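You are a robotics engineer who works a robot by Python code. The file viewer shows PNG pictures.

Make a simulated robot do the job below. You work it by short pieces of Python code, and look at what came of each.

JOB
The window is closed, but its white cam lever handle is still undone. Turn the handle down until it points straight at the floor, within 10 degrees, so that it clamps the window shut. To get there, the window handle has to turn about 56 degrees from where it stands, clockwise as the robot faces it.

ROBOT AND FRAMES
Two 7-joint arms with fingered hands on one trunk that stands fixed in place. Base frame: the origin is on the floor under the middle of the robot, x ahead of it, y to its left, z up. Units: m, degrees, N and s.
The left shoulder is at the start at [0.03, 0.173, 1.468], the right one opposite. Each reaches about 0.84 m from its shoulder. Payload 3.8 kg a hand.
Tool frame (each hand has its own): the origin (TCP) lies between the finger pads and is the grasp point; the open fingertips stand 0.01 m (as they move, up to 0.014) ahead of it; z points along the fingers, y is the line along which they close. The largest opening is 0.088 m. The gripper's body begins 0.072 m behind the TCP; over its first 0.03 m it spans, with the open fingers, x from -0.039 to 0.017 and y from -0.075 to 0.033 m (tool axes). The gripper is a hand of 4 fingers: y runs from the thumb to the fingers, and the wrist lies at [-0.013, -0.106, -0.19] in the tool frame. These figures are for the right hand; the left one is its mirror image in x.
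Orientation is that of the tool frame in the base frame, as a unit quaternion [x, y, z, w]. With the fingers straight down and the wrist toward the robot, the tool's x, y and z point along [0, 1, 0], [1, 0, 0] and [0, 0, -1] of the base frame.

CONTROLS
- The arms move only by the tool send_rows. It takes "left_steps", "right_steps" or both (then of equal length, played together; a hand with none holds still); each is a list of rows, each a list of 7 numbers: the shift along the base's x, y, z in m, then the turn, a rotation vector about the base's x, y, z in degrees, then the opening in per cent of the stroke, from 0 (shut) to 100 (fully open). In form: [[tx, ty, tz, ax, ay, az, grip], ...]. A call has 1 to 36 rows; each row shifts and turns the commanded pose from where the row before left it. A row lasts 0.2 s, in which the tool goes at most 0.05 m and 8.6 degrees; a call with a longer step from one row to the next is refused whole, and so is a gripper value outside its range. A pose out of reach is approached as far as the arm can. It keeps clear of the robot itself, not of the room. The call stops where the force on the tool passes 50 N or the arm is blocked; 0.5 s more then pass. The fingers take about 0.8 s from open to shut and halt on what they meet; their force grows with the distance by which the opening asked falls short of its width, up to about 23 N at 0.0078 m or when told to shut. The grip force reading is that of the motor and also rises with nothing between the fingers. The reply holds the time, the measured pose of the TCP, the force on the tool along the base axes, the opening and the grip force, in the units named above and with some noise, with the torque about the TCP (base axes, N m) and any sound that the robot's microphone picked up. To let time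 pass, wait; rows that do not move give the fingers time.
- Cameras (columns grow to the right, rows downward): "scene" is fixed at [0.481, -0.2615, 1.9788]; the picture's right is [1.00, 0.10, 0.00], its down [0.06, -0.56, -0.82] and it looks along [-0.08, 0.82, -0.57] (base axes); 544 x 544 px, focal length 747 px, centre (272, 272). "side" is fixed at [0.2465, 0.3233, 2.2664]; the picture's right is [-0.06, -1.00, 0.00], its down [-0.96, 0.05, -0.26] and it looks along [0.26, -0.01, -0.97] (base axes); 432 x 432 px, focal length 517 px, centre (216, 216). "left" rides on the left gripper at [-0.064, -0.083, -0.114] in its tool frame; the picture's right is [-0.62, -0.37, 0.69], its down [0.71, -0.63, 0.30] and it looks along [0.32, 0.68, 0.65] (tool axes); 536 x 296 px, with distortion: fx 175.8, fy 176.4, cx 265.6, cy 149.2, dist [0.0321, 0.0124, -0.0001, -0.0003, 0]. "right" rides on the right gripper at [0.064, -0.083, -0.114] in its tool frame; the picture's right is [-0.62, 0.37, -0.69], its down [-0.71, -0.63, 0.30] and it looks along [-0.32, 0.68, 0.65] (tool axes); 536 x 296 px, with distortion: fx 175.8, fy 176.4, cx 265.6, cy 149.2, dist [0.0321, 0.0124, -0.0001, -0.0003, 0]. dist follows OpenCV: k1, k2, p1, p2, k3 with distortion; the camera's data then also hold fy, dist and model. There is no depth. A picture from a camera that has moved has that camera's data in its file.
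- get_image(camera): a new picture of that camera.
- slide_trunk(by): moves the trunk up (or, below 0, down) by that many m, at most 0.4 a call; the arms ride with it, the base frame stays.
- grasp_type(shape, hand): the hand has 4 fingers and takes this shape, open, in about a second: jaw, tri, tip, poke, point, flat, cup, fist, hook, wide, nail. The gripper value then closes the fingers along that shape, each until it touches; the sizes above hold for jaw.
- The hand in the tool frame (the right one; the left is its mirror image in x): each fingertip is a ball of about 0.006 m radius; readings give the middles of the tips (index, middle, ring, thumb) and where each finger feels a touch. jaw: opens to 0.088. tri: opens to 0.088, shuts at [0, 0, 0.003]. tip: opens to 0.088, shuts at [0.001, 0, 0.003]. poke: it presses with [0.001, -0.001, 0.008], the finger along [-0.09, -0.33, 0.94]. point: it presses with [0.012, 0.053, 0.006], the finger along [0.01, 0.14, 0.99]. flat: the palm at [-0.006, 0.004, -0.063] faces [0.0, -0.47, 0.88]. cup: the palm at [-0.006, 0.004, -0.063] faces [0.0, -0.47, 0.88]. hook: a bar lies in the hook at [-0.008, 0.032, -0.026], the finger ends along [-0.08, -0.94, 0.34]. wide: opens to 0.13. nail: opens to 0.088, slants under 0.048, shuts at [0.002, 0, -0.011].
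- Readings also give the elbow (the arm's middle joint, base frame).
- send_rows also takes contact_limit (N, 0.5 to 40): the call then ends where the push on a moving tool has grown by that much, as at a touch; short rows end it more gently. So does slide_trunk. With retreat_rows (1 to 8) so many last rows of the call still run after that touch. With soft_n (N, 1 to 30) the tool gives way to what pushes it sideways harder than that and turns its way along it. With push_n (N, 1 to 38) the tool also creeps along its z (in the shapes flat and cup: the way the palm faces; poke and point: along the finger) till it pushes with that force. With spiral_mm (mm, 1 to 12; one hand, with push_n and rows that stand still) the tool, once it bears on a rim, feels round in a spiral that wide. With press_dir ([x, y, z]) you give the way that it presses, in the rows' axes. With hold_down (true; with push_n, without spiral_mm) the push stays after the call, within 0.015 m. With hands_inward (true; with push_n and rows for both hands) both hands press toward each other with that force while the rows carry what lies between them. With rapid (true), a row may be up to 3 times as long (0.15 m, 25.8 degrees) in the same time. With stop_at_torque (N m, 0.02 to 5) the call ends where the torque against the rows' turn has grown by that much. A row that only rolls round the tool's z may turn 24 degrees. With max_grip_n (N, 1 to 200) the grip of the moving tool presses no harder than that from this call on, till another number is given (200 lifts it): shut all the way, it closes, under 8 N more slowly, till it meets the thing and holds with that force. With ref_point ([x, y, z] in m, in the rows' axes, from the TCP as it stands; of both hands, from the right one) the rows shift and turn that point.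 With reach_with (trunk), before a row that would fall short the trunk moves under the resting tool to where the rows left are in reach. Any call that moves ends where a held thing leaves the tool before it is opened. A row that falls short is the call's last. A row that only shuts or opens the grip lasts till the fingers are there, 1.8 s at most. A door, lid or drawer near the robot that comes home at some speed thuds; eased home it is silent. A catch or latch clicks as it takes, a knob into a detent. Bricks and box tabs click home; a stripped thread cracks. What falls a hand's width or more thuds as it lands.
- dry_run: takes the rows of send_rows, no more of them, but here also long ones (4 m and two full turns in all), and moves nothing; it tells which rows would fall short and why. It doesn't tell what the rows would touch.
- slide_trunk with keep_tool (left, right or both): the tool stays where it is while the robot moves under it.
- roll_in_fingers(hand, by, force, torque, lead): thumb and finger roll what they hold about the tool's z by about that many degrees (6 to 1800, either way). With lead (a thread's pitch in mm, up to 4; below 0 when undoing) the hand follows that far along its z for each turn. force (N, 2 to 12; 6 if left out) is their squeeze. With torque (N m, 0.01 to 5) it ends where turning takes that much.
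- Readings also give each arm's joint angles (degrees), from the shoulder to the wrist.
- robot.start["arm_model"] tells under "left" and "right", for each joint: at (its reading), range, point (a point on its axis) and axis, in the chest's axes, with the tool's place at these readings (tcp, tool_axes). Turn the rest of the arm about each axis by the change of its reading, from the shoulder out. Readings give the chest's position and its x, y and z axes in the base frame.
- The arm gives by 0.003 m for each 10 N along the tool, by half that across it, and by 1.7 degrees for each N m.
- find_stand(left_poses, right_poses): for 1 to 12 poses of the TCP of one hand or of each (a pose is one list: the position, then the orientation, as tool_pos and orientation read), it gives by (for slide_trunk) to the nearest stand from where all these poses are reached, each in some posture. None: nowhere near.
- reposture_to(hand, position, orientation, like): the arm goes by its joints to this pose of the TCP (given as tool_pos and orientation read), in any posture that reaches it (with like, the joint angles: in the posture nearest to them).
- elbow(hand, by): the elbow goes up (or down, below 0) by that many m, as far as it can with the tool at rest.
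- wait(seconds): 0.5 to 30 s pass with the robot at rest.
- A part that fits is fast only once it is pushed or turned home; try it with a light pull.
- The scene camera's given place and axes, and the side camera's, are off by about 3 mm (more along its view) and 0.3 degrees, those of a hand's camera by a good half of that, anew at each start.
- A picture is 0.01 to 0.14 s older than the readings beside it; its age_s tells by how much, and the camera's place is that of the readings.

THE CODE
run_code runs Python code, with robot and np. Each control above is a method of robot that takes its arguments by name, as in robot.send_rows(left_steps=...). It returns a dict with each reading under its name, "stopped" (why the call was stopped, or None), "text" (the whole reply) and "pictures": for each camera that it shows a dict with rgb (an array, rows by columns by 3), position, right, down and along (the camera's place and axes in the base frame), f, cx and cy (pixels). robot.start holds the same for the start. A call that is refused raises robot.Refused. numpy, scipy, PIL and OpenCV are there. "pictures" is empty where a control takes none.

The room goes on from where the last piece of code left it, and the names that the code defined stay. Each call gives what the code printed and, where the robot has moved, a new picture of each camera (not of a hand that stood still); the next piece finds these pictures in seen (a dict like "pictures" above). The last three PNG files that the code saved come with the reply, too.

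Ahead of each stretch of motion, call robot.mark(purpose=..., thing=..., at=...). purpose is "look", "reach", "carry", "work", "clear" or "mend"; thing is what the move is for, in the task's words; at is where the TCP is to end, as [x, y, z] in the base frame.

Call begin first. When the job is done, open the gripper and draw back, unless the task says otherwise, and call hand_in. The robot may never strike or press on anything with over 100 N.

Request:
begin()

```text
The code runs in /workdir/runs/start0.
time: 0.0
left_tool_pos: [0.3226, 0.4655, 1.6134]
left_orientation: [0.707, 0.707, 0.001, 0.0]
left_contact_force: [0.1, 0.9, 0.4]
left_ft_torque: [-0.01, 0.0, -0.03]
left_opening: 0.0876
left_finger_force: 0.1
left_shape: jaw
left_fingertips: [[-0.0051, 0.0487, 0.0026], [0.0093, 0.0503, 0.003], [0.0231, 0.0501, -0.0002], [0.0002, -0.0502, 0.0007]]
left_joint angles: [33.2, -11.8, -7.0, 89.7, 10.3, 62.3, -48.9]
left_elbow: [0.0006, 0.2697, 1.7757]
right_tool_pos: [0.422, 0.0826, 1.5794]
right_orientation: [0.707, 0.707, 0.0, 0.0]
right_contact_force: [0.2, -0.2, -0.1]
right_ft_torque: [0.0, 0.01, 0.02]
right_opening: 0.0874
right_finger_force: 0.1
right_shape: jaw
right_fingertips: [[0.0046, 0.0492, 0.0026], [-0.0088, 0.0495, 0.0034], [-0.0232, 0.0494, 0.0005], [0.0, -0.0497, 0.0006]]
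right_joint angles: [-50.8, 21.4, -2.0, 92.2, -45.2, 61.6, 63.0]
right_elbow: [0.1276, -0.1643, 1.7777]
trunk travel left (down, up): [-0.475, 0.115]
chest position: [0.0, 0.0008, 1.4676]
chest axes: [[1.0, 0.0, -0.0002], [0.0, 1.0, -0.0001], [0.0002, 0.0001, 1.0]]
at 0 s; pictures: scene, right, left, side
```

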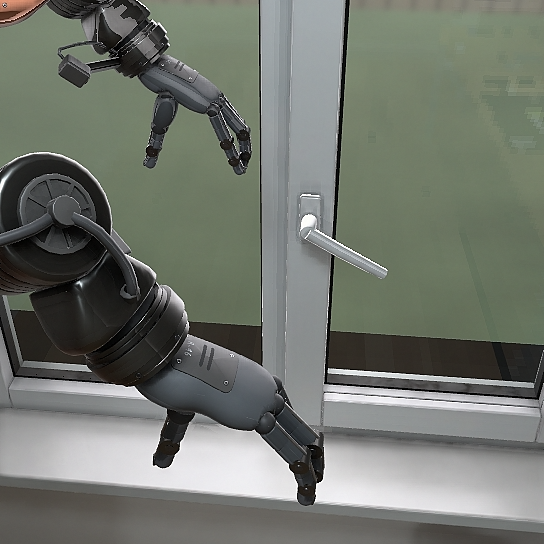

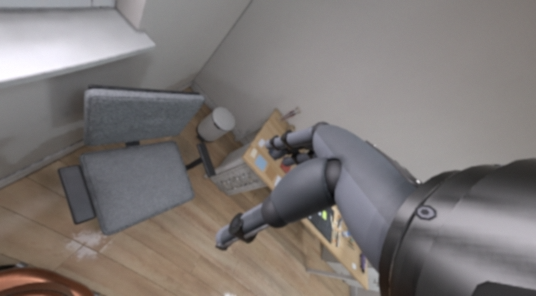

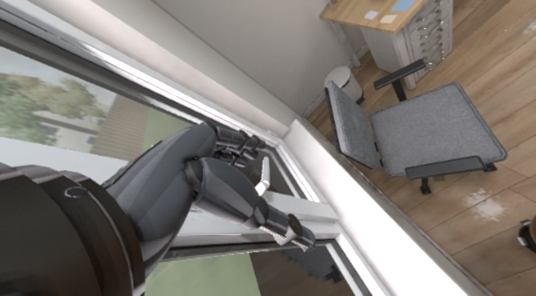

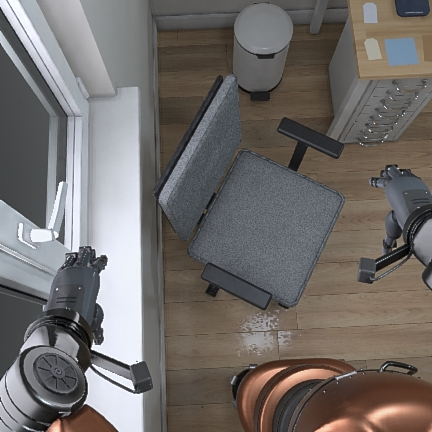

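```python
from PIL import Image
import cv2, json
st=robot.start
print(st.keys())
P=st['pictures']
for k,v in P.items():
    print(k,{a:(b if a!='rgb' else b.shape) for a,b in v.items()})
print(st['arm_model'])
def crop(pic,x0,y0,x1,y1,s,name,grid=10):
    im=pic['rgb'][y0:y1,x0:x1]
    im=cv2.resize(np.ascontiguousarray(im),None,fx=s,fy=s,interpolation=cv2.INTER_CUBIC)
    if grid:
        for x in range((x0//grid+1)*grid,x1,grid):
            X=int((x-x0+0.5)*s); cv2.line(im,(X,0),(X,8),(255,0,0),1); cv2.putText(im,str(x),(X-12,20),cv2.FONT_HERSHEY_SIMPLEX,0.35,(255,0,0),1)
        for y in range((y0//grid+1)*grid,y1,grid):
            Y=int((y-y0+0.5)*s); cv2.line(im,(0,Y),(8,Y),(255,0,0),1); cv2.putText(im,str(y),(10,Y+4),cv2.FONT_HERSHEY_SIMPLEX,0.35,(255,0,0),1)
    Image.fromarray(im).save(name)
crop(P['scene'],280,175,400,295,8,'a.png')
crop(P['side'],0,160,110,270,8,'b.png')
crop(P['left'],200,110,350,270,6,'c.png')
```

```text
dict_keys(['stopped', 'text', 'time', 'left_tool_pos', 'left_orientation', 'left_contact_force', 'left_ft_torque', 'left_opening', 'left_finger_force', 'left_shape', 'left_fingertips', 'left_joint angles', 'left_elbow', 'right_tool_pos', 'right_orientation', 'right_contact_force', 'right_ft_torque', 'right_opening', 'right_finger_force', 'right_shape', 'right_fingertips', 'right_joint angles', 'right_elbow', 'trunk travel left (down, up)', 'chest position', 'chest axes', 'pictures', 'arm_model'])
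scene {'position': array([ 0.481 , -0.2615,  1.9788]), 'right': array([0.9951, 0.0989, 0.    ]), 'down': array([ 0.056 , -0.5631, -0.8245]), 'along': array([-0.0815,  0.8204, -0.5659]), 'f': 747.3, 'cx': 272.0, 'cy': 272.0, 'age_s': 0.032, 'rgb': (544, 544, 3)}
right {'position': array([0.3391, 0.1457, 1.6943]), 'right': array([ 0.3689, -0.6209,  0.6917]), 'down': array([-0.6292, -0.7146, -0.3059]), 'along': array([ 0.6841, -0.3224, -0.6542]), 'f': 175.8, 'cx': 265.6, 'cy': 149.2, 'fy': 176.4, 'dist': array([ 0.0321,  0.0124, -0.0001, -0.0003,  0.    ]), 'model': 'radial', 'age_s': 0.022, 'rgb': (296, 536, 3)}
left {'position': array([0.2392, 0.4002, 1.7284]), 'right': array([-0.3693, -0.6204, -0.692 ]), 'down': array([-0.6295,  0.7147, -0.3047]), 'along': array([ 0.6836,  0.3231, -0.6544]), 'f': 175.8, 'cx': 265.6, 'cy': 149.2, 'fy': 176.4, 'dist': array([ 0.0321,  0.0124, -0.0001, -0.0003,  0.    ]), 'model': 'radial', 'age_s': 0.031, 'rgb': (296, 536, 3)}
side {'position': array([0.2465, 0.3233, 2.2664]), 'right': array([-0.0554, -0.9985,  0.    ]), 'down': array([-0.9639,  0.0535, -0.2608]), 'along': array([ 0.2604, -0.0145, -0.9654]), 'f': 516.8, 'cx': 216.0, 'cy': 216.0, 'age_s': 0.023, 'rgb': (432, 432, 3)}
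{'left': {'at': [33.18, -11.84, -7.02, 89.72, 10.34, 62.26, -48.86], 'range': [[-129.0, 129.0], [-84.0, 118.0], [-147.0, 147.0], [2.0, 147.0], [-164.0, 164.0], [-115.0, 115.0], [-172.0, 172.0]], 'point': [[0.0298, 0.1191, -0.1483], [0.0298, 0.1733, 0.0003], [0.0131, 0.1955, 0.0929], [0.0008, 0.271, 0.3082], [0.0655, 0.3425, 0.3402], [0.2164, 0.4774, 0.3359], [0.2585, 0.4774, 0.28]], 'axis': [[-0.0002, 0.3428, 0.9394], [-0.5473, 0.7862, -0.287], [0.1719, -0.23, -0.9579], [-0.6433, 0.7102, -0.286], [-0.7453, -0.6665, 0.0212], [-0.6013, 0.658, -0.4533], [-0.6019, 0.0, 0.7986]], 'slides': [False, False, False, False, False, False, False], 'tcp': [0.3223, 0.4648, 0.1461], 'tool_axes': [[0.0001, 1.0, 0.0001], [1.0, -0.0001, 0.0001], [0.0001, 0.0001, -1.0]]}, 'right': {'at': [-50.83, 21.35, -1.99, 92.24, -45.2, 61.57, 62.98], 'range': [[-129.0, 129.0], [-84.0, 118.0], [-147.0, 147.0], [2.0, 147.0], [-164.0, 164.0], [-115.0, 115.0], [-172.0, 172.0]], 'point': [[0.0298, -0.1194, -0.1483], [0.0298, -0.1736, 0.0002], [0.052, -0.1789, 0.0942], [0.1257, -0.1634, 0.3099], [0.1923, -0.0896, 0.331], [0.3148, 0.069, 0.3027], [0.357, 0.069, 0.2468]], 'axis': [[0.0002, 0.343, -0.9393], [-0.7754, 0.5932, 0.2165], [0.2298, -0.0543, 0.9717], [-0.7544, 0.6208, 0.2131], [0.6054, 0.7836, -0.1395], [-0.7115, 0.4543, -0.536], [0.6019, 0.0004, -0.7986]], 'slides': [False, False, False, False, False, False, False], 'tcp': [0.4207, 0.0817, 0.1129], 'tool_axes': [[-0.0003, 1.0, 0.0003], [1.0, 0.0003, 0.0], [0.0, 0.0003, -1.0]]}}
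at 0 s; pictures: a.png, b.png, c.png
```

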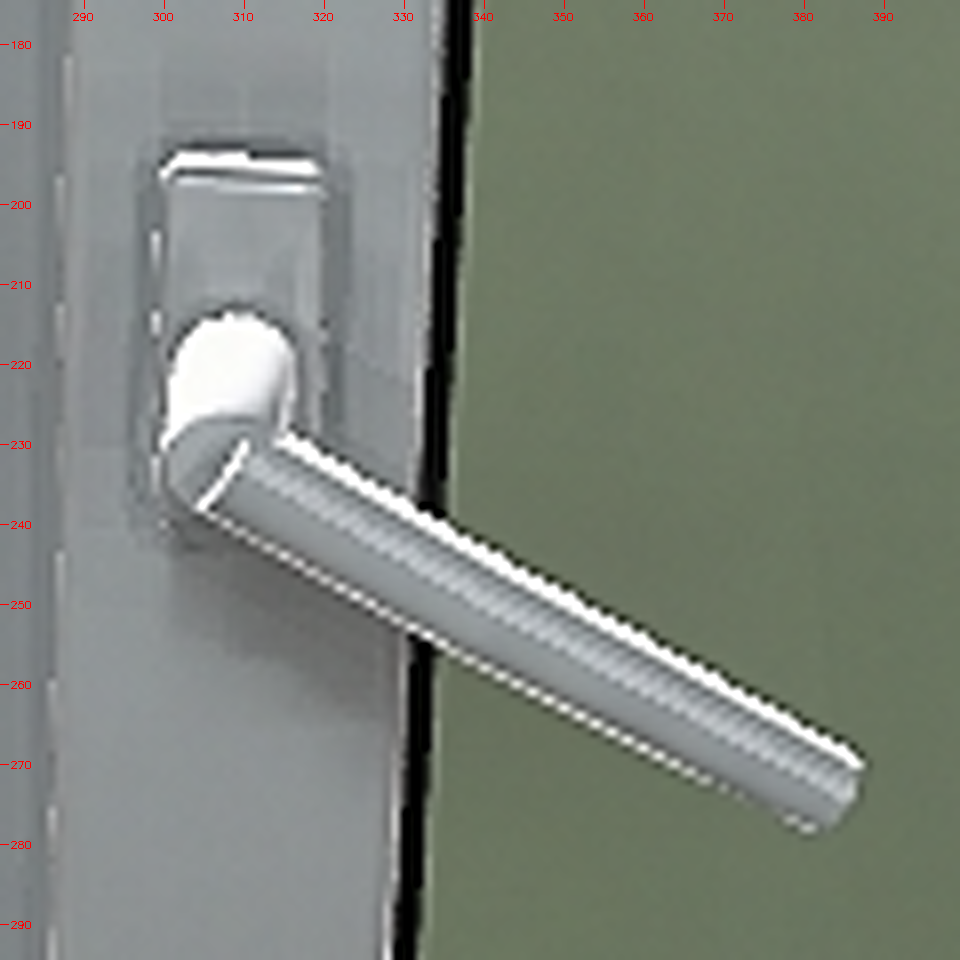

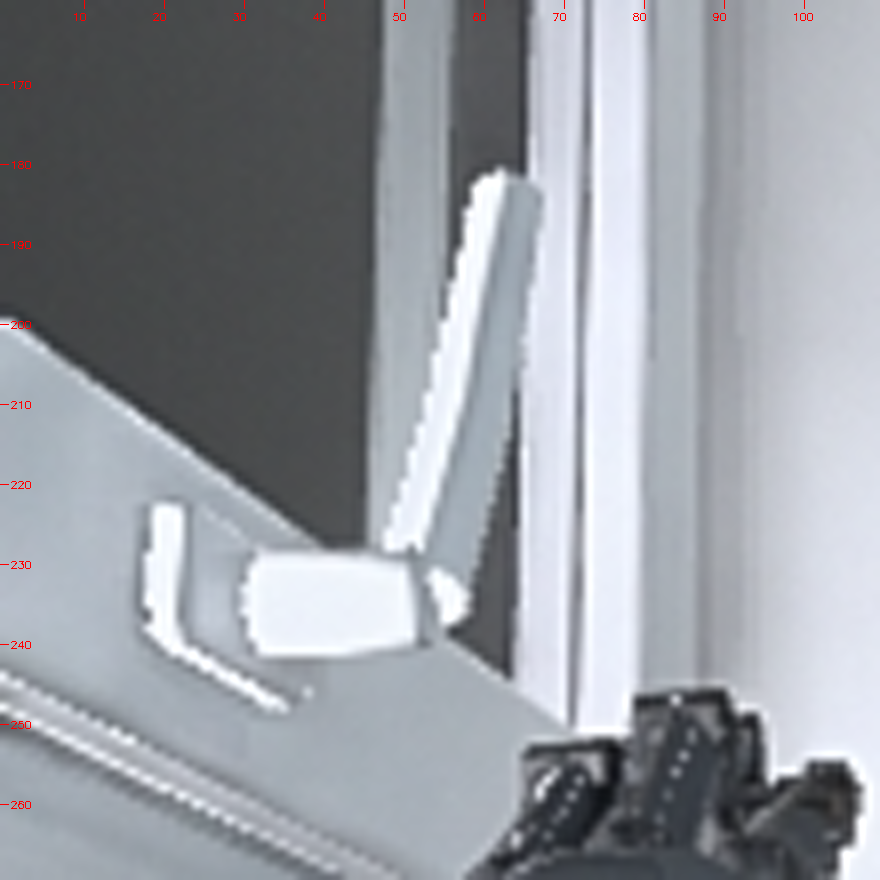

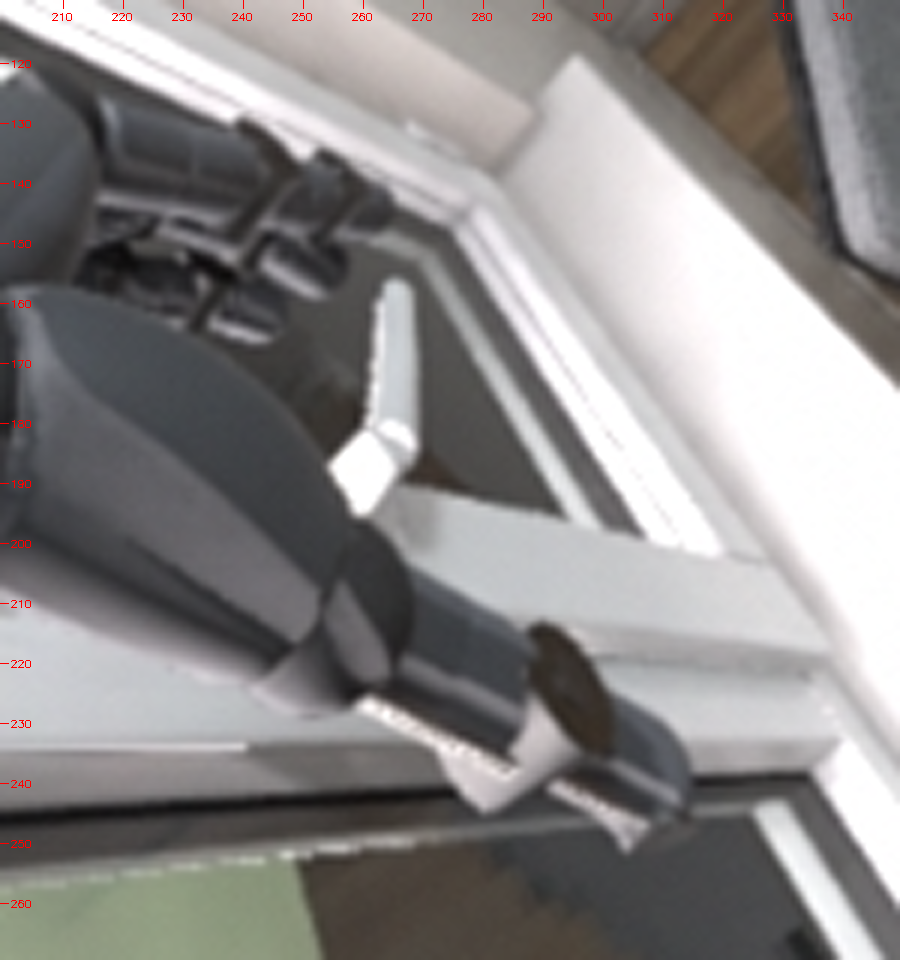

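```python
from scipy.spatial.transform import Rotation as R
np.set_printoptions(precision=4,suppress=True)
def ray(pic,u,v):
    if 'dist' in pic:
        K=np.array([[pic['f'],0,pic['cx']],[0,pic['fy'],pic['cy']],[0,0,1]])
        x,y=cv2.undistortPoints(np.array([[[u,v]]],float),K,np.array(pic['dist']))[0,0]
    else:
        x=(u-pic['cx'])/pic['f'];y=(v-pic['cy'])/pic['f']
    d=pic['along']+x*pic['right']+y*pic['down']
    return np.array(pic['position']),d/np.linalg.norm(d)
def proj(pic,p):
    d=np.array(p)-pic['position']; c=np.array([d@pic['right'],d@pic['down'],d@pic['along']])
    x,y=c[0]/c[2],c[1]/c[2]
    if 'dist' in pic:
        K=np.array([[pic['f'],0,pic['cx']],[0,pic['fy'],pic['cy']],[0,0,1]])
        return cv2.projectPoints(c[None,None],np.zeros(3),np.zeros(3),K,np.array(pic['dist']))[0][0,0]
    return np.array([pic['cx']+pic['f']*x,pic['cy']+pic['f']*y])
def tri(obs):
    A=np.zeros((3,3));b=np.zeros(3);rs=[]
    for pic,u,v in obs:
        o,d=ray(pic,u,v);M=np.eye(3)-np.outer(d,d);A+=M;b+=M@o;rs.append((o,M))
    p=np.linalg.solve(A,b)
    return p,[round(float(np.linalg.norm(M@(p-o))),4) for o,M in rs]
S,D,L=P['scene'],P['side'],P['left']
for n,obs in dict(hub=[(S,307,233),(D,54,234.5),(L,265.5,183)],tip=[(S,384,274),(D,63,182),(L,266,157)],ros=[(S,310,195.5),(D,20.5,230)],
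   hub2=[(S,307,233),(D,54,234.5)],tip2=[(S,384,274),(D,63,182)]).items():
    print(n,*tri(obs))
def hit(pic,u,v,ax,val):
    o,d=ray(pic,u,v);t=(val-o[ax])/d[ax];return o+t*d
crop(S,0,0,544,544,2,'a.png',50)
crop(D,0,0,216,432,3,'b.png',20)
crop(L,0,0,536,296,2,'c.png',50)
```

```text
hub [0.4444 0.5682 1.4703] [0.0007, 0.0008, 0.0012]
tip [0.5506 0.5707 1.4116] [0.002, 0.0035, 0.0029]
ros [0.4456 0.6087 1.5047] [0.0008, 0.0008]
hub2 [0.4446 0.5683 1.4712] [0.0004, 0.0004]
tip2 [0.5509 0.5729 1.4114] [0.0023, 0.0023]
at 0 s; pictures: a.png, b.png, c.png
```

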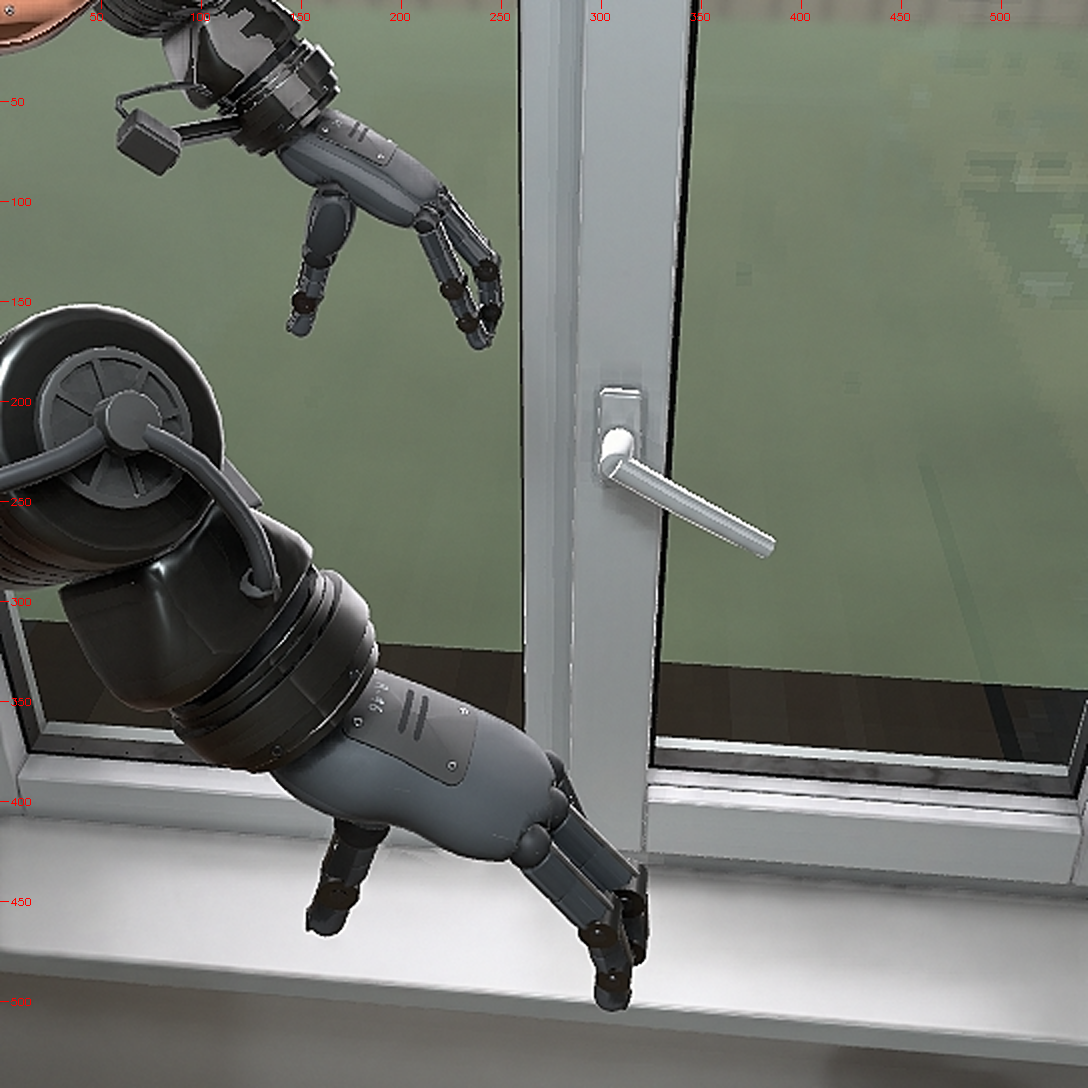

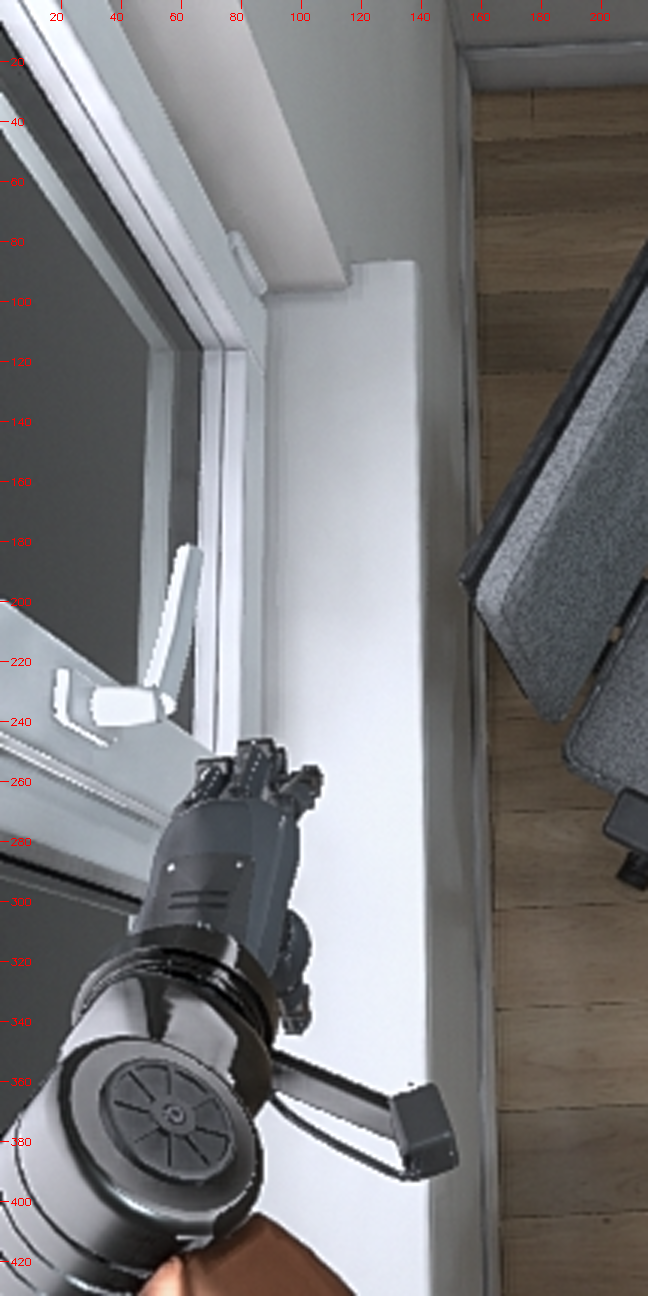

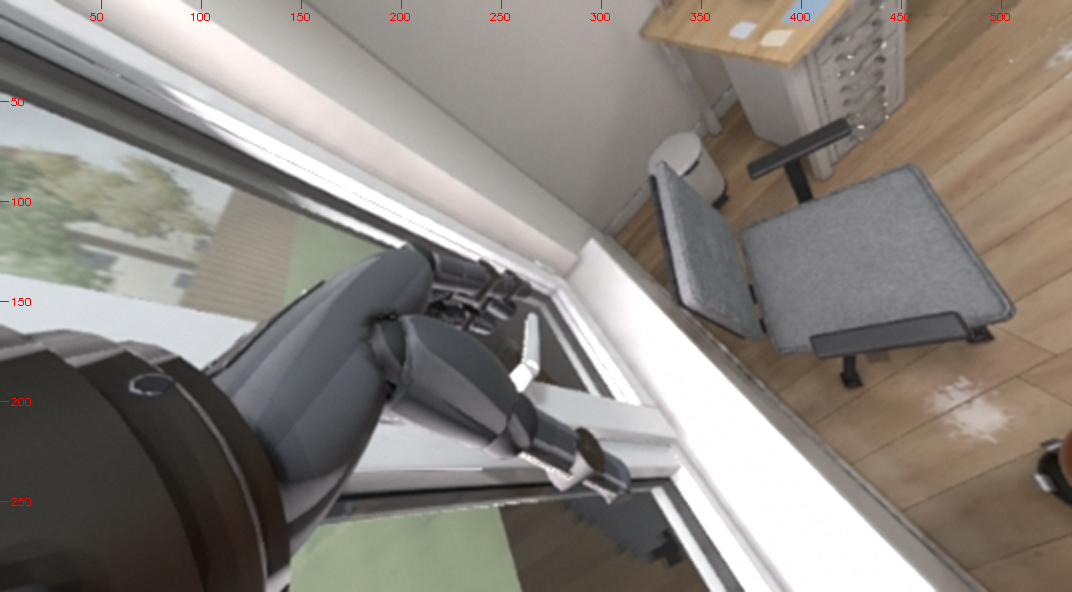

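```python
# window heading from horizontal lines
def hdir(pic,a,b):
    n=np.cross(ray(pic,*a)[1],ray(pic,*b)[1]); d=np.cross(n,[0,0,1]); d/=np.linalg.norm(d); d*=np.sign(d[0]); return d,np.degrees(np.arctan2(d[1],d[0]))
print('side sill edge',hdir(D,(138.5,88),(142.5,365)))
print('side frame',hdir(D,(67.5,117),(63.5,243)))
print('scene sill edge',hdir(S,(0,474),(543,520)))
print('scene sash edge',hdir(S,(326,383),(540,399)))
print('scene sash low',hdir(S,(324,425),(535,441)))
# sash corner
print('glass corner right low',tri([(S,538.5,398.5),(D,67.5,116.5),(L,277.5,143.5)]))
print('glass corner left low',tri([(S,325.5,383),(L,304,202)]))
# sill edge: intersect two planes
n1=np.cross(ray(D,138.5,88)[1],ray(D,142.5,365)[1]);n2=np.cross(ray(S,0,474)[1],ray(S,543,520)[1])
print('sill',np.linalg.solve(np.array([n1,n2,[1,0,0]]),[n1@D['position'],n2@S['position'],0.45]))
crop(S,290,185,350,255,14,'a.png',5)
crop(S,350,240,400,290,16,'b.png',5)
crop(D,10,170,80,255,12,'c.png',5)
```

```text
side sill edge (array([ 1.    , -0.0034,  0.    ]), np.float64(-0.19401308553003416))
side frame (array([ 1.    , -0.0096,  0.    ]), np.float64(-0.550689622088038))
scene sill edge (array([ 1.    , -0.0046, -0.    ]), np.float64(-0.26416771873985295))
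scene sash edge (array([ 1.    , -0.0098, -0.    ]), np.float64(-0.5629353524891212))
scene sash low (array([ 1.    , -0.0044, -0.    ]), np.float64(-0.2515704849978371))
glass corner right low (array([0.8121, 0.6311, 1.148 ]), [0.0024, 0.0123, 0.0135])
glass corner left low (array([0.4896, 0.6443, 1.1567]), [0.0161, 0.0161])
sill [0.45   0.4915 1.0365]
at 0 s; pictures: a.png, b.png, c.png
```

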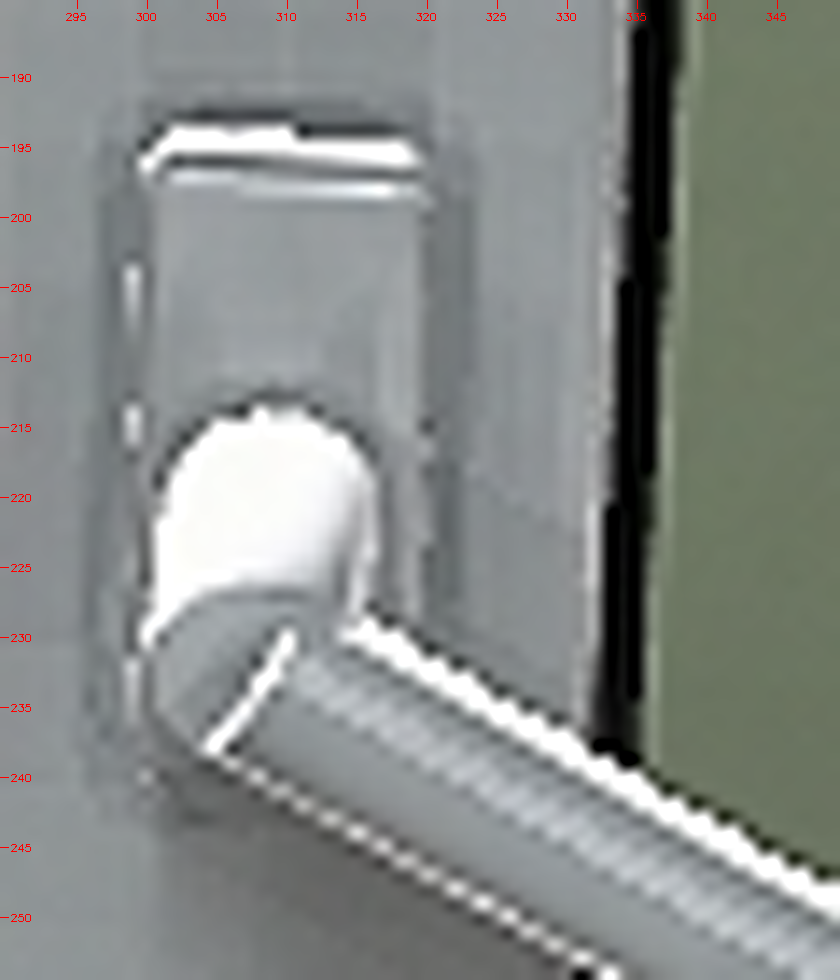

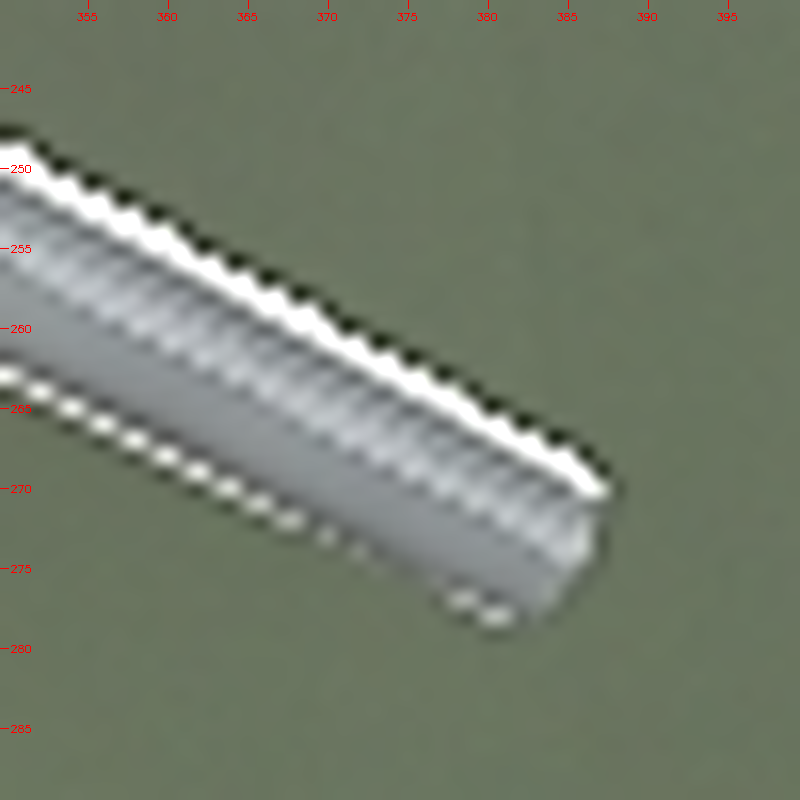

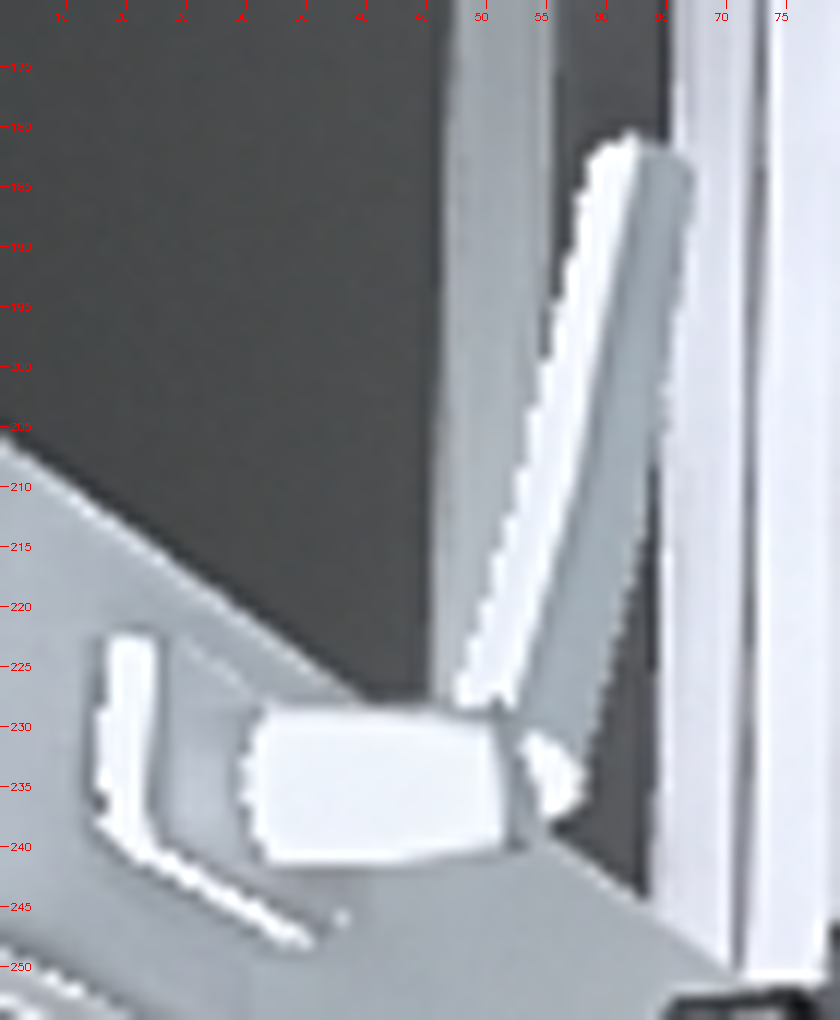

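```python
for y in (0.563,0.568):
    h=hit(S,307.3,233.3,1,y); a=hit(S,307.5,234,1,y); t=hit(S,384,276,1,y)
    print(y,h,t,np.linalg.norm(t-a),np.degrees(np.arctan2(a[2]-t[2],t[0]-a[0])))
    a=hit(S,305,238,1,y); t=hit(S,381,278,1,y); print(' low edge',np.degrees(np.arctan2(a[2]-t[2],t[0]-a[0])))
    a=hit(S,316,228.5,1,y+.01); t=hit(S,386,268.5,1,y+.01); print(' top edge',np.degrees(np.arctan2(a[2]-t[2],t[0]-a[0])))
print('neck base',tri([(S,309,220.5),(D,32.5,235)]),'neck front',tri([(S,307.3,233.3),(D,53,234.5)]), 'lever front',tri([(S,307.3,234.3),(D,57,234)]))
print('tip front',tri([(S,384,276),(D,66,183)]))
R0=R.from_quat(st['left_orientation']); p0=np.array(st['left_tool_pos'])
Rend=R.from_matrix(np.array([[0,0,1],[1,0,0],[0,1,0]]).T)
def pose(th,r,y,hub):  # th: degrees still to go
    Ry=R.from_rotvec([0,-th,0],degrees=True)
    p=np.array([hub[0],y,hub[2]])+Ry.apply([0,0,-r]); return p,Ry*Rend
hub=np.array([0.4445,0.569,1.471])
def rows_from(poses,p,Rc,grips):
    out=[]
    for (q,Rq),g in zip(poses,grips):
        out.append([*(q-p),*(Rq*Rc.inv()).as_rotvec(degrees=True),g]); p,Rc=q,Rq
    return [[float(x) for x in r] for r in out]
pre=pose(58,0.085,0.50,hub); g=pose(58,0.085,0.572,hub)
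seq=[pre,g]+[pose(t,0.085,0.572,hub) for t in (44,30,15,0)]+[pose(0,0.085,0.48,hub)]
rows=rows_from(seq,p0,R0,[60]*7)
print(np.array(rows))
r=robot.dry_run(left_steps=rows); print(r['text'])
print(robot.find_stand(left_poses=[[*map(float,p),*map(float,q.as_quat())] for p,q in seq])['text'])
```

```text
0.563 [0.4449 0.563  1.4738] [0.5483 0.563  1.4138] 0.11880008296694756 29.77584247424389
 low edge 28.734952403999813
 top edge 30.68754172957386
0.568 [0.4447 0.568  1.4707] [0.5487 0.568  1.4103] 0.11952052009834213 29.775842474243987
 low edge 28.734952403999795
 top edge 30.687541729574026
neck base (array([0.4456, 0.6024, 1.4702]), [0.0007, 0.0007]) neck front (array([0.445 , 0.5703, 1.4695]), [0.0005, 0.0005]) lever front (array([0.4451, 0.5633, 1.4722]), [0.0002, 0.0002])
tip front (array([0.5499, 0.5681, 1.411 ]), [0.0013, 0.0013])
[[  0.194    0.0345  -0.1874  81.4171 -45.1542  45.2056  60.    ]
 [  0.       0.072    0.       0.       0.       0.      60.    ]
 [ -0.013    0.      -0.0161   0.      14.       0.      60.    ]
 [ -0.0165   0.      -0.0125   0.      14.       0.      60.    ]
 [ -0.0205   0.      -0.0085   0.      15.       0.      60.    ]
 [ -0.022    0.      -0.0029   0.      15.       0.      60.    ]
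 [  0.      -0.092    0.       0.       0.       0.      60.    ]]
every row is in reach
left fingertips at the last pose, as now bent (base frame): [[0.494, 0.482, 1.381], [0.495, 0.483, 1.395], [0.495, 0.48, 1.409], [0.395, 0.48, 1.386]]
by: 0.0
at 0 s; pictures: scene, side
```

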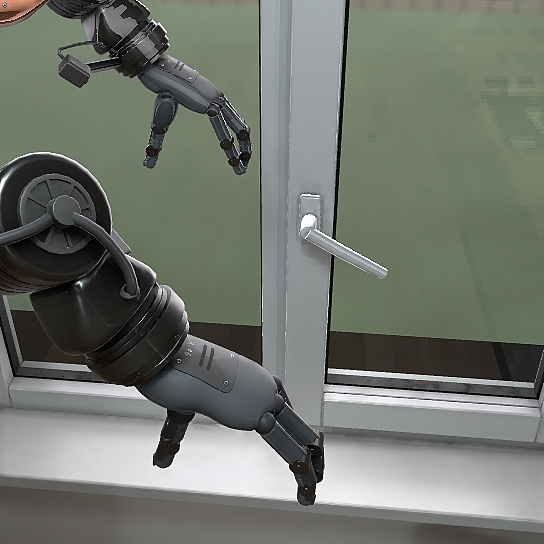

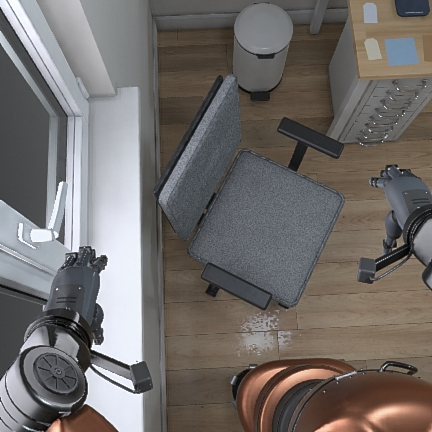

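```python
from scipy.spatial.transform import Slerp
hub=np.array([0.445,0.570,1.4705])
pp,Rp=pose(60,0.085,0.505,hub)
N=17
t=np.linspace(0,1,N+1)[1:]
w=np.minimum(np.minimum(np.arange(1,N+1),np.arange(N,0,-1))/3,1); s=np.cumsum(w)/w.sum(); s[-1]=1
sl=Slerp([0,1],R.concatenate([R0,Rp]))
poses=[(p0+(pp-p0)*a+np.array([0,-0.02*np.sin(np.pi*a),0]),sl(a)) for a in s]
rows=rows_from(poses,p0,R0,list(100-40*s))
print(np.abs(np.linalg.norm(np.array(rows)[:,3:6],axis=1)).max())
box=np.array([[x,y,z] for x in(-.02,.039) for y in(-.057,.062) for z in(-.109,.014)])
print('max y of hand',max((q.apply(box)+p)[:,1].max() for p,q in poses))
d=robot.dry_run(left_steps=rows);print(d['text'])
if 'every row is in reach' in d['text']:
    robot.mark(purpose='reach',thing='window handle',at=[float(x) for x in pp])
    r=robot.send_rows(left_steps=rows);print(r['text'])
```

```text
6.9585671414384205
max y of hand 0.519050549556293
left hand would fall short: row 11, 12, 13, 14, 15, 16, 17 (row 11: joint 1 at its end (1 is at the shoulder); short by 0.009 m and 3.0 degrees; another posture of the arm reaches the last pose; with reach_with the robot looks for a place from which the rows are in reach)
left fingertips at the last pose, as now bent (base frame): [[0.548, 0.507, 1.468], [0.536, 0.508, 1.476], [0.524, 0.505, 1.483], [0.494, 0.505, 1.385]]
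at 0 s; pictures: scene, side
```

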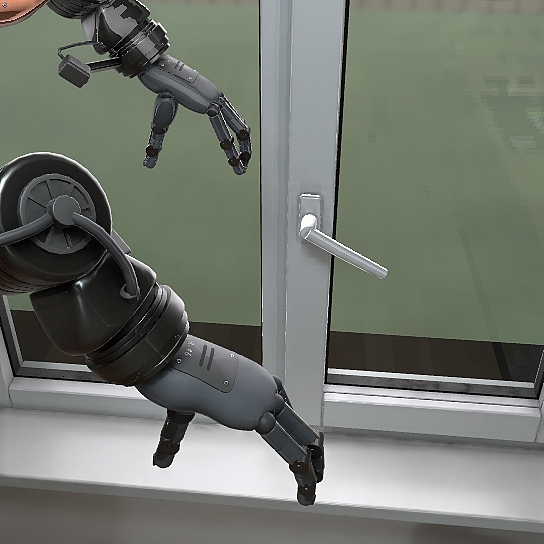

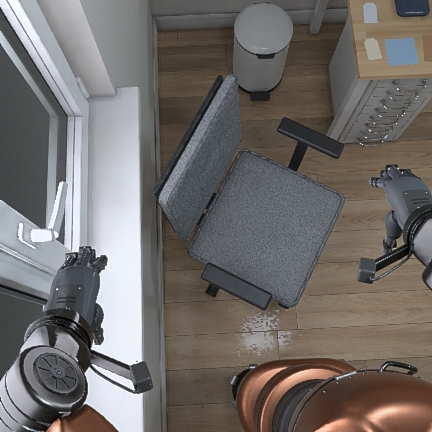

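```python
from scipy.optimize import least_squares
am=st['arm_model']['left']; chest=np.array(st['chest position'])
at=np.array(am['at']);rng=np.array(am['range'])
def fk(q,am=am):
    Rm=np.eye(3);tt=np.zeros(3);pts=[]
    for i in range(7):
        a=np.array(am['axis'][i]);p=np.array(am['point'][i])
        pts.append(Rm@p+tt+chest)
        Ri=R.from_rotvec(a/np.linalg.norm(a)*np.radians(q[i]-am['at'][i])).as_matrix()
        tt=Rm@(p-Ri@p)+tt;Rm=Rm@Ri
    return Rm@np.array(am['tcp'])+tt+chest,R.from_matrix(Rm@np.array(am['tool_axes']).T),np.array(pts)
print(fk(at)[0],fk(at)[1].as_quat())
def ik(p,Rq,q0,w=1e-4):
    f=lambda q:np.r_[(fk(q)[0]-p)*10,(fk(q)[1]*Rq.inv()).as_rotvec(),(q-q0)*w]
    r=least_squares(f,np.clip(q0,rng[:,0]+1e-3,rng[:,1]-1e-3),bounds=(rng[:,0],rng[:,1]))
    return r.x,np.linalg.norm(r.fun[:6])
q=at.copy()
for p,Rq in poses:
    q,e=ik(p,Rq,q);print(q.round(0),round(e,4),fk(q)[2][3].round(3),fk(q)[2][5].round(3))
for name,bow,yy,th in (('straight',0,0.505,60),('straight',0,0.50,58),('bow+',0.015,0.505,60)):
    pp_,Rp_=pose(th,0.085,yy,hub); sl=Slerp([0,1],R.concatenate([R0,Rp_]))
    ps=[(p0+(pp_-p0)*a+np.array([0,bow*np.sin(np.pi*a),0]),sl(a)) for a in s]
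    ps2=ps+[pose(t,0.085,0.572,hub) for t in (60,45,30,15,0)]
    d=robot.dry_run(left_steps=rows_from(ps2,p0,R0,[60]*len(ps2)));print(name,d['text'],d.keys())
```

```text
[0.3223 0.4656 1.6137] [ 0.7071  0.7071  0.0001 -0.    ]
[ 33. -13.  -6.  92.   9.  58. -48.] 0.0 [-0.004  0.268  1.777] [0.217 0.469 1.797]
[ 34. -15.  -4.  97.   7.  50. -46.] 0.0 [-0.011  0.261  1.778] [0.219 0.453 1.785]
[ 36. -17.   0. 105.   3.  38. -42.] 0.0 [-0.018  0.251  1.779] [0.224 0.428 1.764]
[ 40. -18.   6. 111.  -3.  26. -36.] 0.0 [-0.018  0.241  1.782] [0.23  0.404 1.74 ]
[ 51. -19.  17. 117.  -8.  14. -29.] 0.0001 [-0.007  0.225  1.786] [0.239 0.381 1.714]
[ 71. -21.  35. 123.  -8.   2. -25.] 0.0001 [0.02  0.198 1.791] [0.249 0.361 1.686]
[ 89. -24.  51. 127.  -1. -10. -26.] 0.0001 [0.055 0.172 1.791] [0.261 0.342 1.655]
[103. -29.  65. 130.   6. -22. -27.] 0.0 [0.094 0.151 1.785] [0.275 0.327 1.623]
[116. -34.  77. 131.  13. -32. -26.] 0.0 [0.137 0.132 1.771] [0.292 0.314 1.59 ]
[125. -42.  86. 131.  20. -41. -23.] 0.0 [0.183 0.112 1.747] [0.31  0.304 1.555]
[129. -48.  90. 129.  28. -41. -24.] 0.1019 [0.208 0.094 1.726] [0.33  0.294 1.539]
[129. -54.  90. 127.  35. -36. -25.] 0.293 [0.221 0.071 1.709] [0.346 0.282 1.537]
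[129. -59.  90. 125.  41. -33. -25.] 0.4898 [0.231 0.051 1.691] [0.359 0.271 1.532]
[129. -64.  90. 124.  47. -31. -25.] 0.6899 [0.24  0.032 1.671] [0.369 0.259 1.523]
[129. -69.  90. 123.  52. -29. -25.] 0.891 [0.247 0.014 1.647] [0.378 0.247 1.512]
[129. -73.  90. 123.  56. -28. -25.] 1.0248 [0.252 0.002 1.63 ] [0.383 0.24  1.503]
[129. -75.  90. 122.  58. -27. -25.] 1.0913 [ 0.253 -0.004  1.621] [0.385 0.236 1.498]
straight every row is in reach
left fingertips at the last pose, as now bent (base frame): [[0.494, 0.573, 1.381], [0.495, 0.574, 1.395], [0.495, 0.571, 1.409], [0.395, 0.572, 1.386]] dict_keys(['stopped', 'text', 'every row is in reach', 'left fingertips at the last pose, as now bent (base frame)', 'pictures'])
straight every row is in reach
left fingertips at the last pose, as now bent (base frame): [[0.494, 0.574, 1.381], [0.495, 0.575, 1.395], [0.495, 0.572, 1.409], [0.395, 0.572, 1.386]] dict_keys(['stopped', 'text', 'every row is in reach', 'left fingertips at the last pose, as now bent (base frame)', 'pictures'])
bow+ every row is in reach
left fingertips at the last pose, as now bent (base frame): [[0.494, 0.574, 1.381], [0.495, 0.575, 1.395], [0.495, 0.572, 1.409], [0.395, 0.572, 1.386]] dict_keys(['stopped', 'text', 'every row is in reach', 'left fingertips at the last pose, as now bent (base frame)', 'pictures'])
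at 0 s; pictures: scene, side
```

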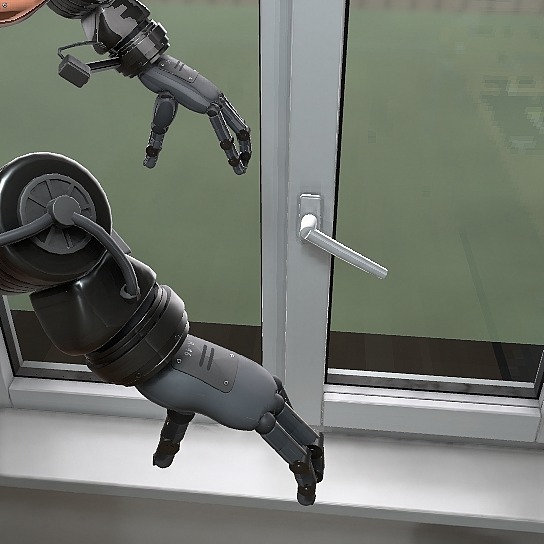

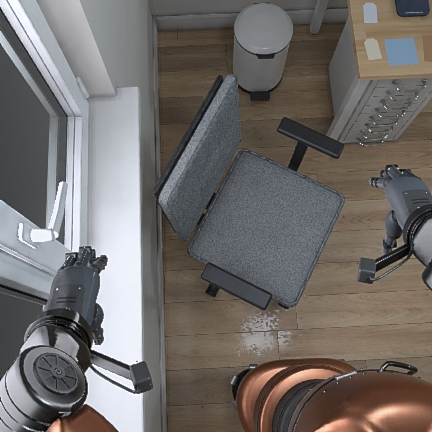

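```python
pp,Rp=pose(60,0.085,0.51,hub); sl=Slerp([0,1],R.concatenate([R0,Rp]))
def path(bx,by,bz):
    return [(p0+(pp-p0)*a+np.sin(np.pi*a)*np.array([bx,by,bz]),sl(a)) for a in s]
for b in ((0,0,0),(0,0.015,0),(0.04,0.01,0),(0.05,0.015,-0.03)):
    ps=path(*b); q=at.copy();print(b,'max y',max((Rq.apply(box)+p)[:,1].max() for p,Rq in ps))
    ps2=ps+[pose(t,0.085,0.572,hub) for t in (60,45,30,15,0)]
    for i,(p,Rq) in enumerate(ps2):
        q,e=ik(p,Rq,q)
        if i%2==0 or i>16: print('  ',q.round(0),round(e,4),fk(q)[2][3].round(3),fk(q)[2][5].round(3))
    print(robot.dry_run(left_steps=rows_from(ps2,p0,R0,[60]*len(ps2)))['text'].split('\n')[0])
```

```text
(0, 0, 0) max y 0.5384413555069426
   [ 33. -13.  -6.  92.   9.  58. -48.] 0.0 [-0.003  0.269  1.776] [0.217 0.471 1.797]
   [ 35. -16.  -1. 103.   4.  39. -44.] 0.0 [-0.014  0.255  1.779] [0.224 0.437 1.764]
   [ 48. -17.  13. 115.  -7.  15. -32.] 0.0001 [-0.004  0.237  1.784] [0.239 0.398 1.714]
   [ 88. -20.  49. 124.   0. -10. -31.] 0.0001 [0.054 0.194 1.791] [0.261 0.363 1.655]
   [118. -28.  79. 129.  14. -33. -32.] 0.0 [0.129 0.168 1.777] [0.292 0.336 1.59 ]
   [129. -39.  90. 127.  26. -39. -31.] 0.1976 [0.185 0.133 1.75 ] [0.325 0.315 1.557]
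   [129. -51.  90. 125.  37. -33. -29.] 0.5797 [0.214 0.083 1.719] [0.351 0.289 1.548]
   [129. -65.  90. 123.  49. -29. -26.] 0.9483 [0.241 0.029 1.667] [0.373 0.256 1.523]
   [129. -73.  90. 122.  56. -27. -25.] 1.1254 [0.251 0.003 1.632] [0.383 0.24  1.505]
   [129. -32.  90. 123.  28. -31. -39.] 1.4933 [0.166 0.162 1.762] [0.331 0.335 1.581]
   [129. -22.  90. 125.  15. -30. -52.] 1.4568 [0.134 0.209 1.773] [0.306 0.36  1.58 ]
   [129.  -3.  90. 126.  -0. -29. -72.] 1.371 [0.066 0.295 1.767] [0.265 0.403 1.57 ]
   [  72.   52.   49.  113.   -4.  -90. -129.] 0.0001 [0.138 0.467 1.555] [0.361 0.382 1.373]
   [  74.   44.   48.  118.    5.  -84. -138.] 0.0 [0.123 0.459 1.592] [0.339 0.382 1.398]
every row is in reach
(0, 0.015, 0) max y 0.5531975032520616
   [ 33. -13.  -6.  92.   9.  58. -48.] 0.0 [-0.002  0.269  1.776] [0.217 0.472 1.797]
   [ 35. -15.  -2. 102.   4.  39. -45.] 0.0 [-0.012  0.258  1.778] [0.224 0.443 1.764]
   [ 46. -15.  10. 114.  -6.  15. -34.] 0.0 [-0.002  0.244  1.783] [0.239 0.409 1.714]
   [ 87. -18.  48. 123.   1. -10. -34.] 0.0001 [0.053 0.209 1.789] [0.261 0.378 1.655]
   [120. -23.  80. 127.  15. -34. -38.] 0.0 [0.12  0.194 1.779] [0.292 0.351 1.59 ]
   [129. -33.  90. 126.  24. -38. -35.] 0.2546 [0.168 0.16  1.761] [0.32  0.33  1.567]
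   [129. -46.  90. 125.  34. -33. -31.] 0.6273 [0.203 0.103 1.733] [0.345 0.3   1.557]
   [129. -63.  90. 123.  48. -29. -27.] 0.9681 [0.238 0.035 1.673] [0.372 0.26  1.527]
   [129. -73.  90. 122.  56. -27. -25.] 1.1254 [0.251 0.003 1.632] [0.383 0.24  1.505]
   [129. -32.  90. 123.  28. -31. -39.] 1.4933 [0.166 0.162 1.762] [0.331 0.335 1.581]
   [129. -22.  90. 125.  15. -30. -52.] 1.4568 [0.134 0.209 1.773] [0.306 0.36  1.58 ]
   [129.  -3.  90. 126.  -0. -29. -72.] 1.371 [0.066 0.295 1.767] [0.265 0.403 1.57 ]
   [  72.   52.   49.  113.   -4.  -90. -129.] 0.0001 [0.138 0.467 1.555] [0.361 0.382 1.373]
   [  74.   44.   48.  118.    5.  -84. -138.] 0.0 [0.123 0.459 1.592] [0.339 0.382 1.398]
every row is in reach
(0.04, 0.01, 0) max y 0.5482248937752203
   [ 33. -12.  -6.  92.   9.  58. -48.] 0.0 [-0.001  0.27   1.776] [0.22  0.472 1.797]
   [ 35. -13.  -0. 101.   2.  39. -42.] 0.0 [-0.002  0.264  1.778] [0.24  0.441 1.764]
   [ 50. -12.  17. 110. -17.  15. -21.] 0.0001 [0.017 0.256 1.782] [0.268 0.405 1.714]
   [109. -22.  69. 117. -12.  -9. -14.] 0.0 [0.097 0.194 1.785] [0.299 0.373 1.655]
   [129. -29.  90. 121.  18. -30. -34.] 0.0117 [0.156 0.177 1.767] [0.331 0.346 1.591]
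   [129. -38.  90. 122.  26. -30. -33.] 0.3807 [0.183 0.136 1.751] [0.346 0.32  1.579]
   [129. -50.  90. 122.  36. -30. -30.] 0.7055 [0.212 0.087 1.722] [0.361 0.29  1.559]
   [129. -64.  90. 122.  49. -28. -27.] 0.9932 [0.24  0.031 1.67 ] [0.376 0.257 1.527]
   [129. -73.  90. 122.  56. -27. -25.] 1.1254 [0.251 0.003 1.632] [0.383 0.24  1.505]
   [129. -32.  90. 123.  28. -31. -39.] 1.4933 [0.166 0.162 1.762] [0.331 0.335 1.581]
   [129. -22.  90. 125.  15. -30. -52.] 1.4568 [0.134 0.209 1.773] [0.306 0.36  1.58 ]
   [129.  -3.  90. 126.  -0. -29. -72.] 1.371 [0.066 0.295 1.767] [0.265 0.403 1.57 ]
   [  72.   52.   49.  113.   -4.  -90. -129.] 0.0001 [0.138 0.467 1.555] [0.361 0.382 1.373]
   [  74.   44.   48.  118.    5.  -84. -138.] 0.0 [0.123 0.459 1.592] [0.339 0.382 1.398]
every row is in reach
(0.05, 0.015, -0.03) max y 0.5531975032520616
   [ 33. -12.  -6.  92.   9.  58. -48.] 0.0 [-0.     0.27   1.776] [0.221 0.472 1.795]
   [ 35. -12.  -1. 102.   3.  36. -43.] 0.0 [0.002 0.268 1.777] [0.244 0.443 1.751]
   [ 54.  -9.  20. 112. -21.  11. -18.] 0.0002 [0.029 0.264 1.78 ] [0.276 0.409 1.692]
   [  43.   -1.   17.  118. -132.   23.   92.] 0.0001 [0.057 0.296 1.767] [0.309 0.378 1.627]
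   [  40.   10.   19.  120. -146.   50.  104.] 0.0 [0.106 0.328 1.743] [0.341 0.351 1.56 ]
   [  37.   23.   17.  118. -152.   75.  106.] 0.0 [0.162 0.351 1.705] [0.373 0.331 1.494]
   [  33.   36.   14.  112. -156.   94.  107.] 0.0 [0.215 0.361 1.658] [0.405 0.319 1.43 ]
   [  30.   47.   10.  103. -159.  109.  107.] 0.0 [0.258 0.358 1.607] [0.438 0.317 1.371]
   [  28.   53.    7.   96. -159.  115.  108.] 0.0 [0.277 0.351 1.582] [0.455 0.32  1.343]
   [  33.   53.    5.   90. -162.  107.  110.] 0.0 [0.265 0.37  1.575] [0.455 0.382 1.343]
   [  32.   49.    1.   98. -163.  101.  103.] 0.0 [0.256 0.37  1.594] [0.421 0.382 1.344]
   [  31.   44.   -2.  106. -164.   95.   94.] 0.0 [0.243 0.368 1.616] [0.389 0.382 1.355]
   [  30.   39.   -6.  113. -164.   87.   85.] 0.0 [0.229 0.362 1.641] [0.361 0.382 1.373]
   [  28.   34.   -9.  118. -163.   77.   74.] 0.0 [0.21  0.355 1.667] [0.339 0.382 1.398]
every row is in reach
at 0 s; pictures: scene, side
```

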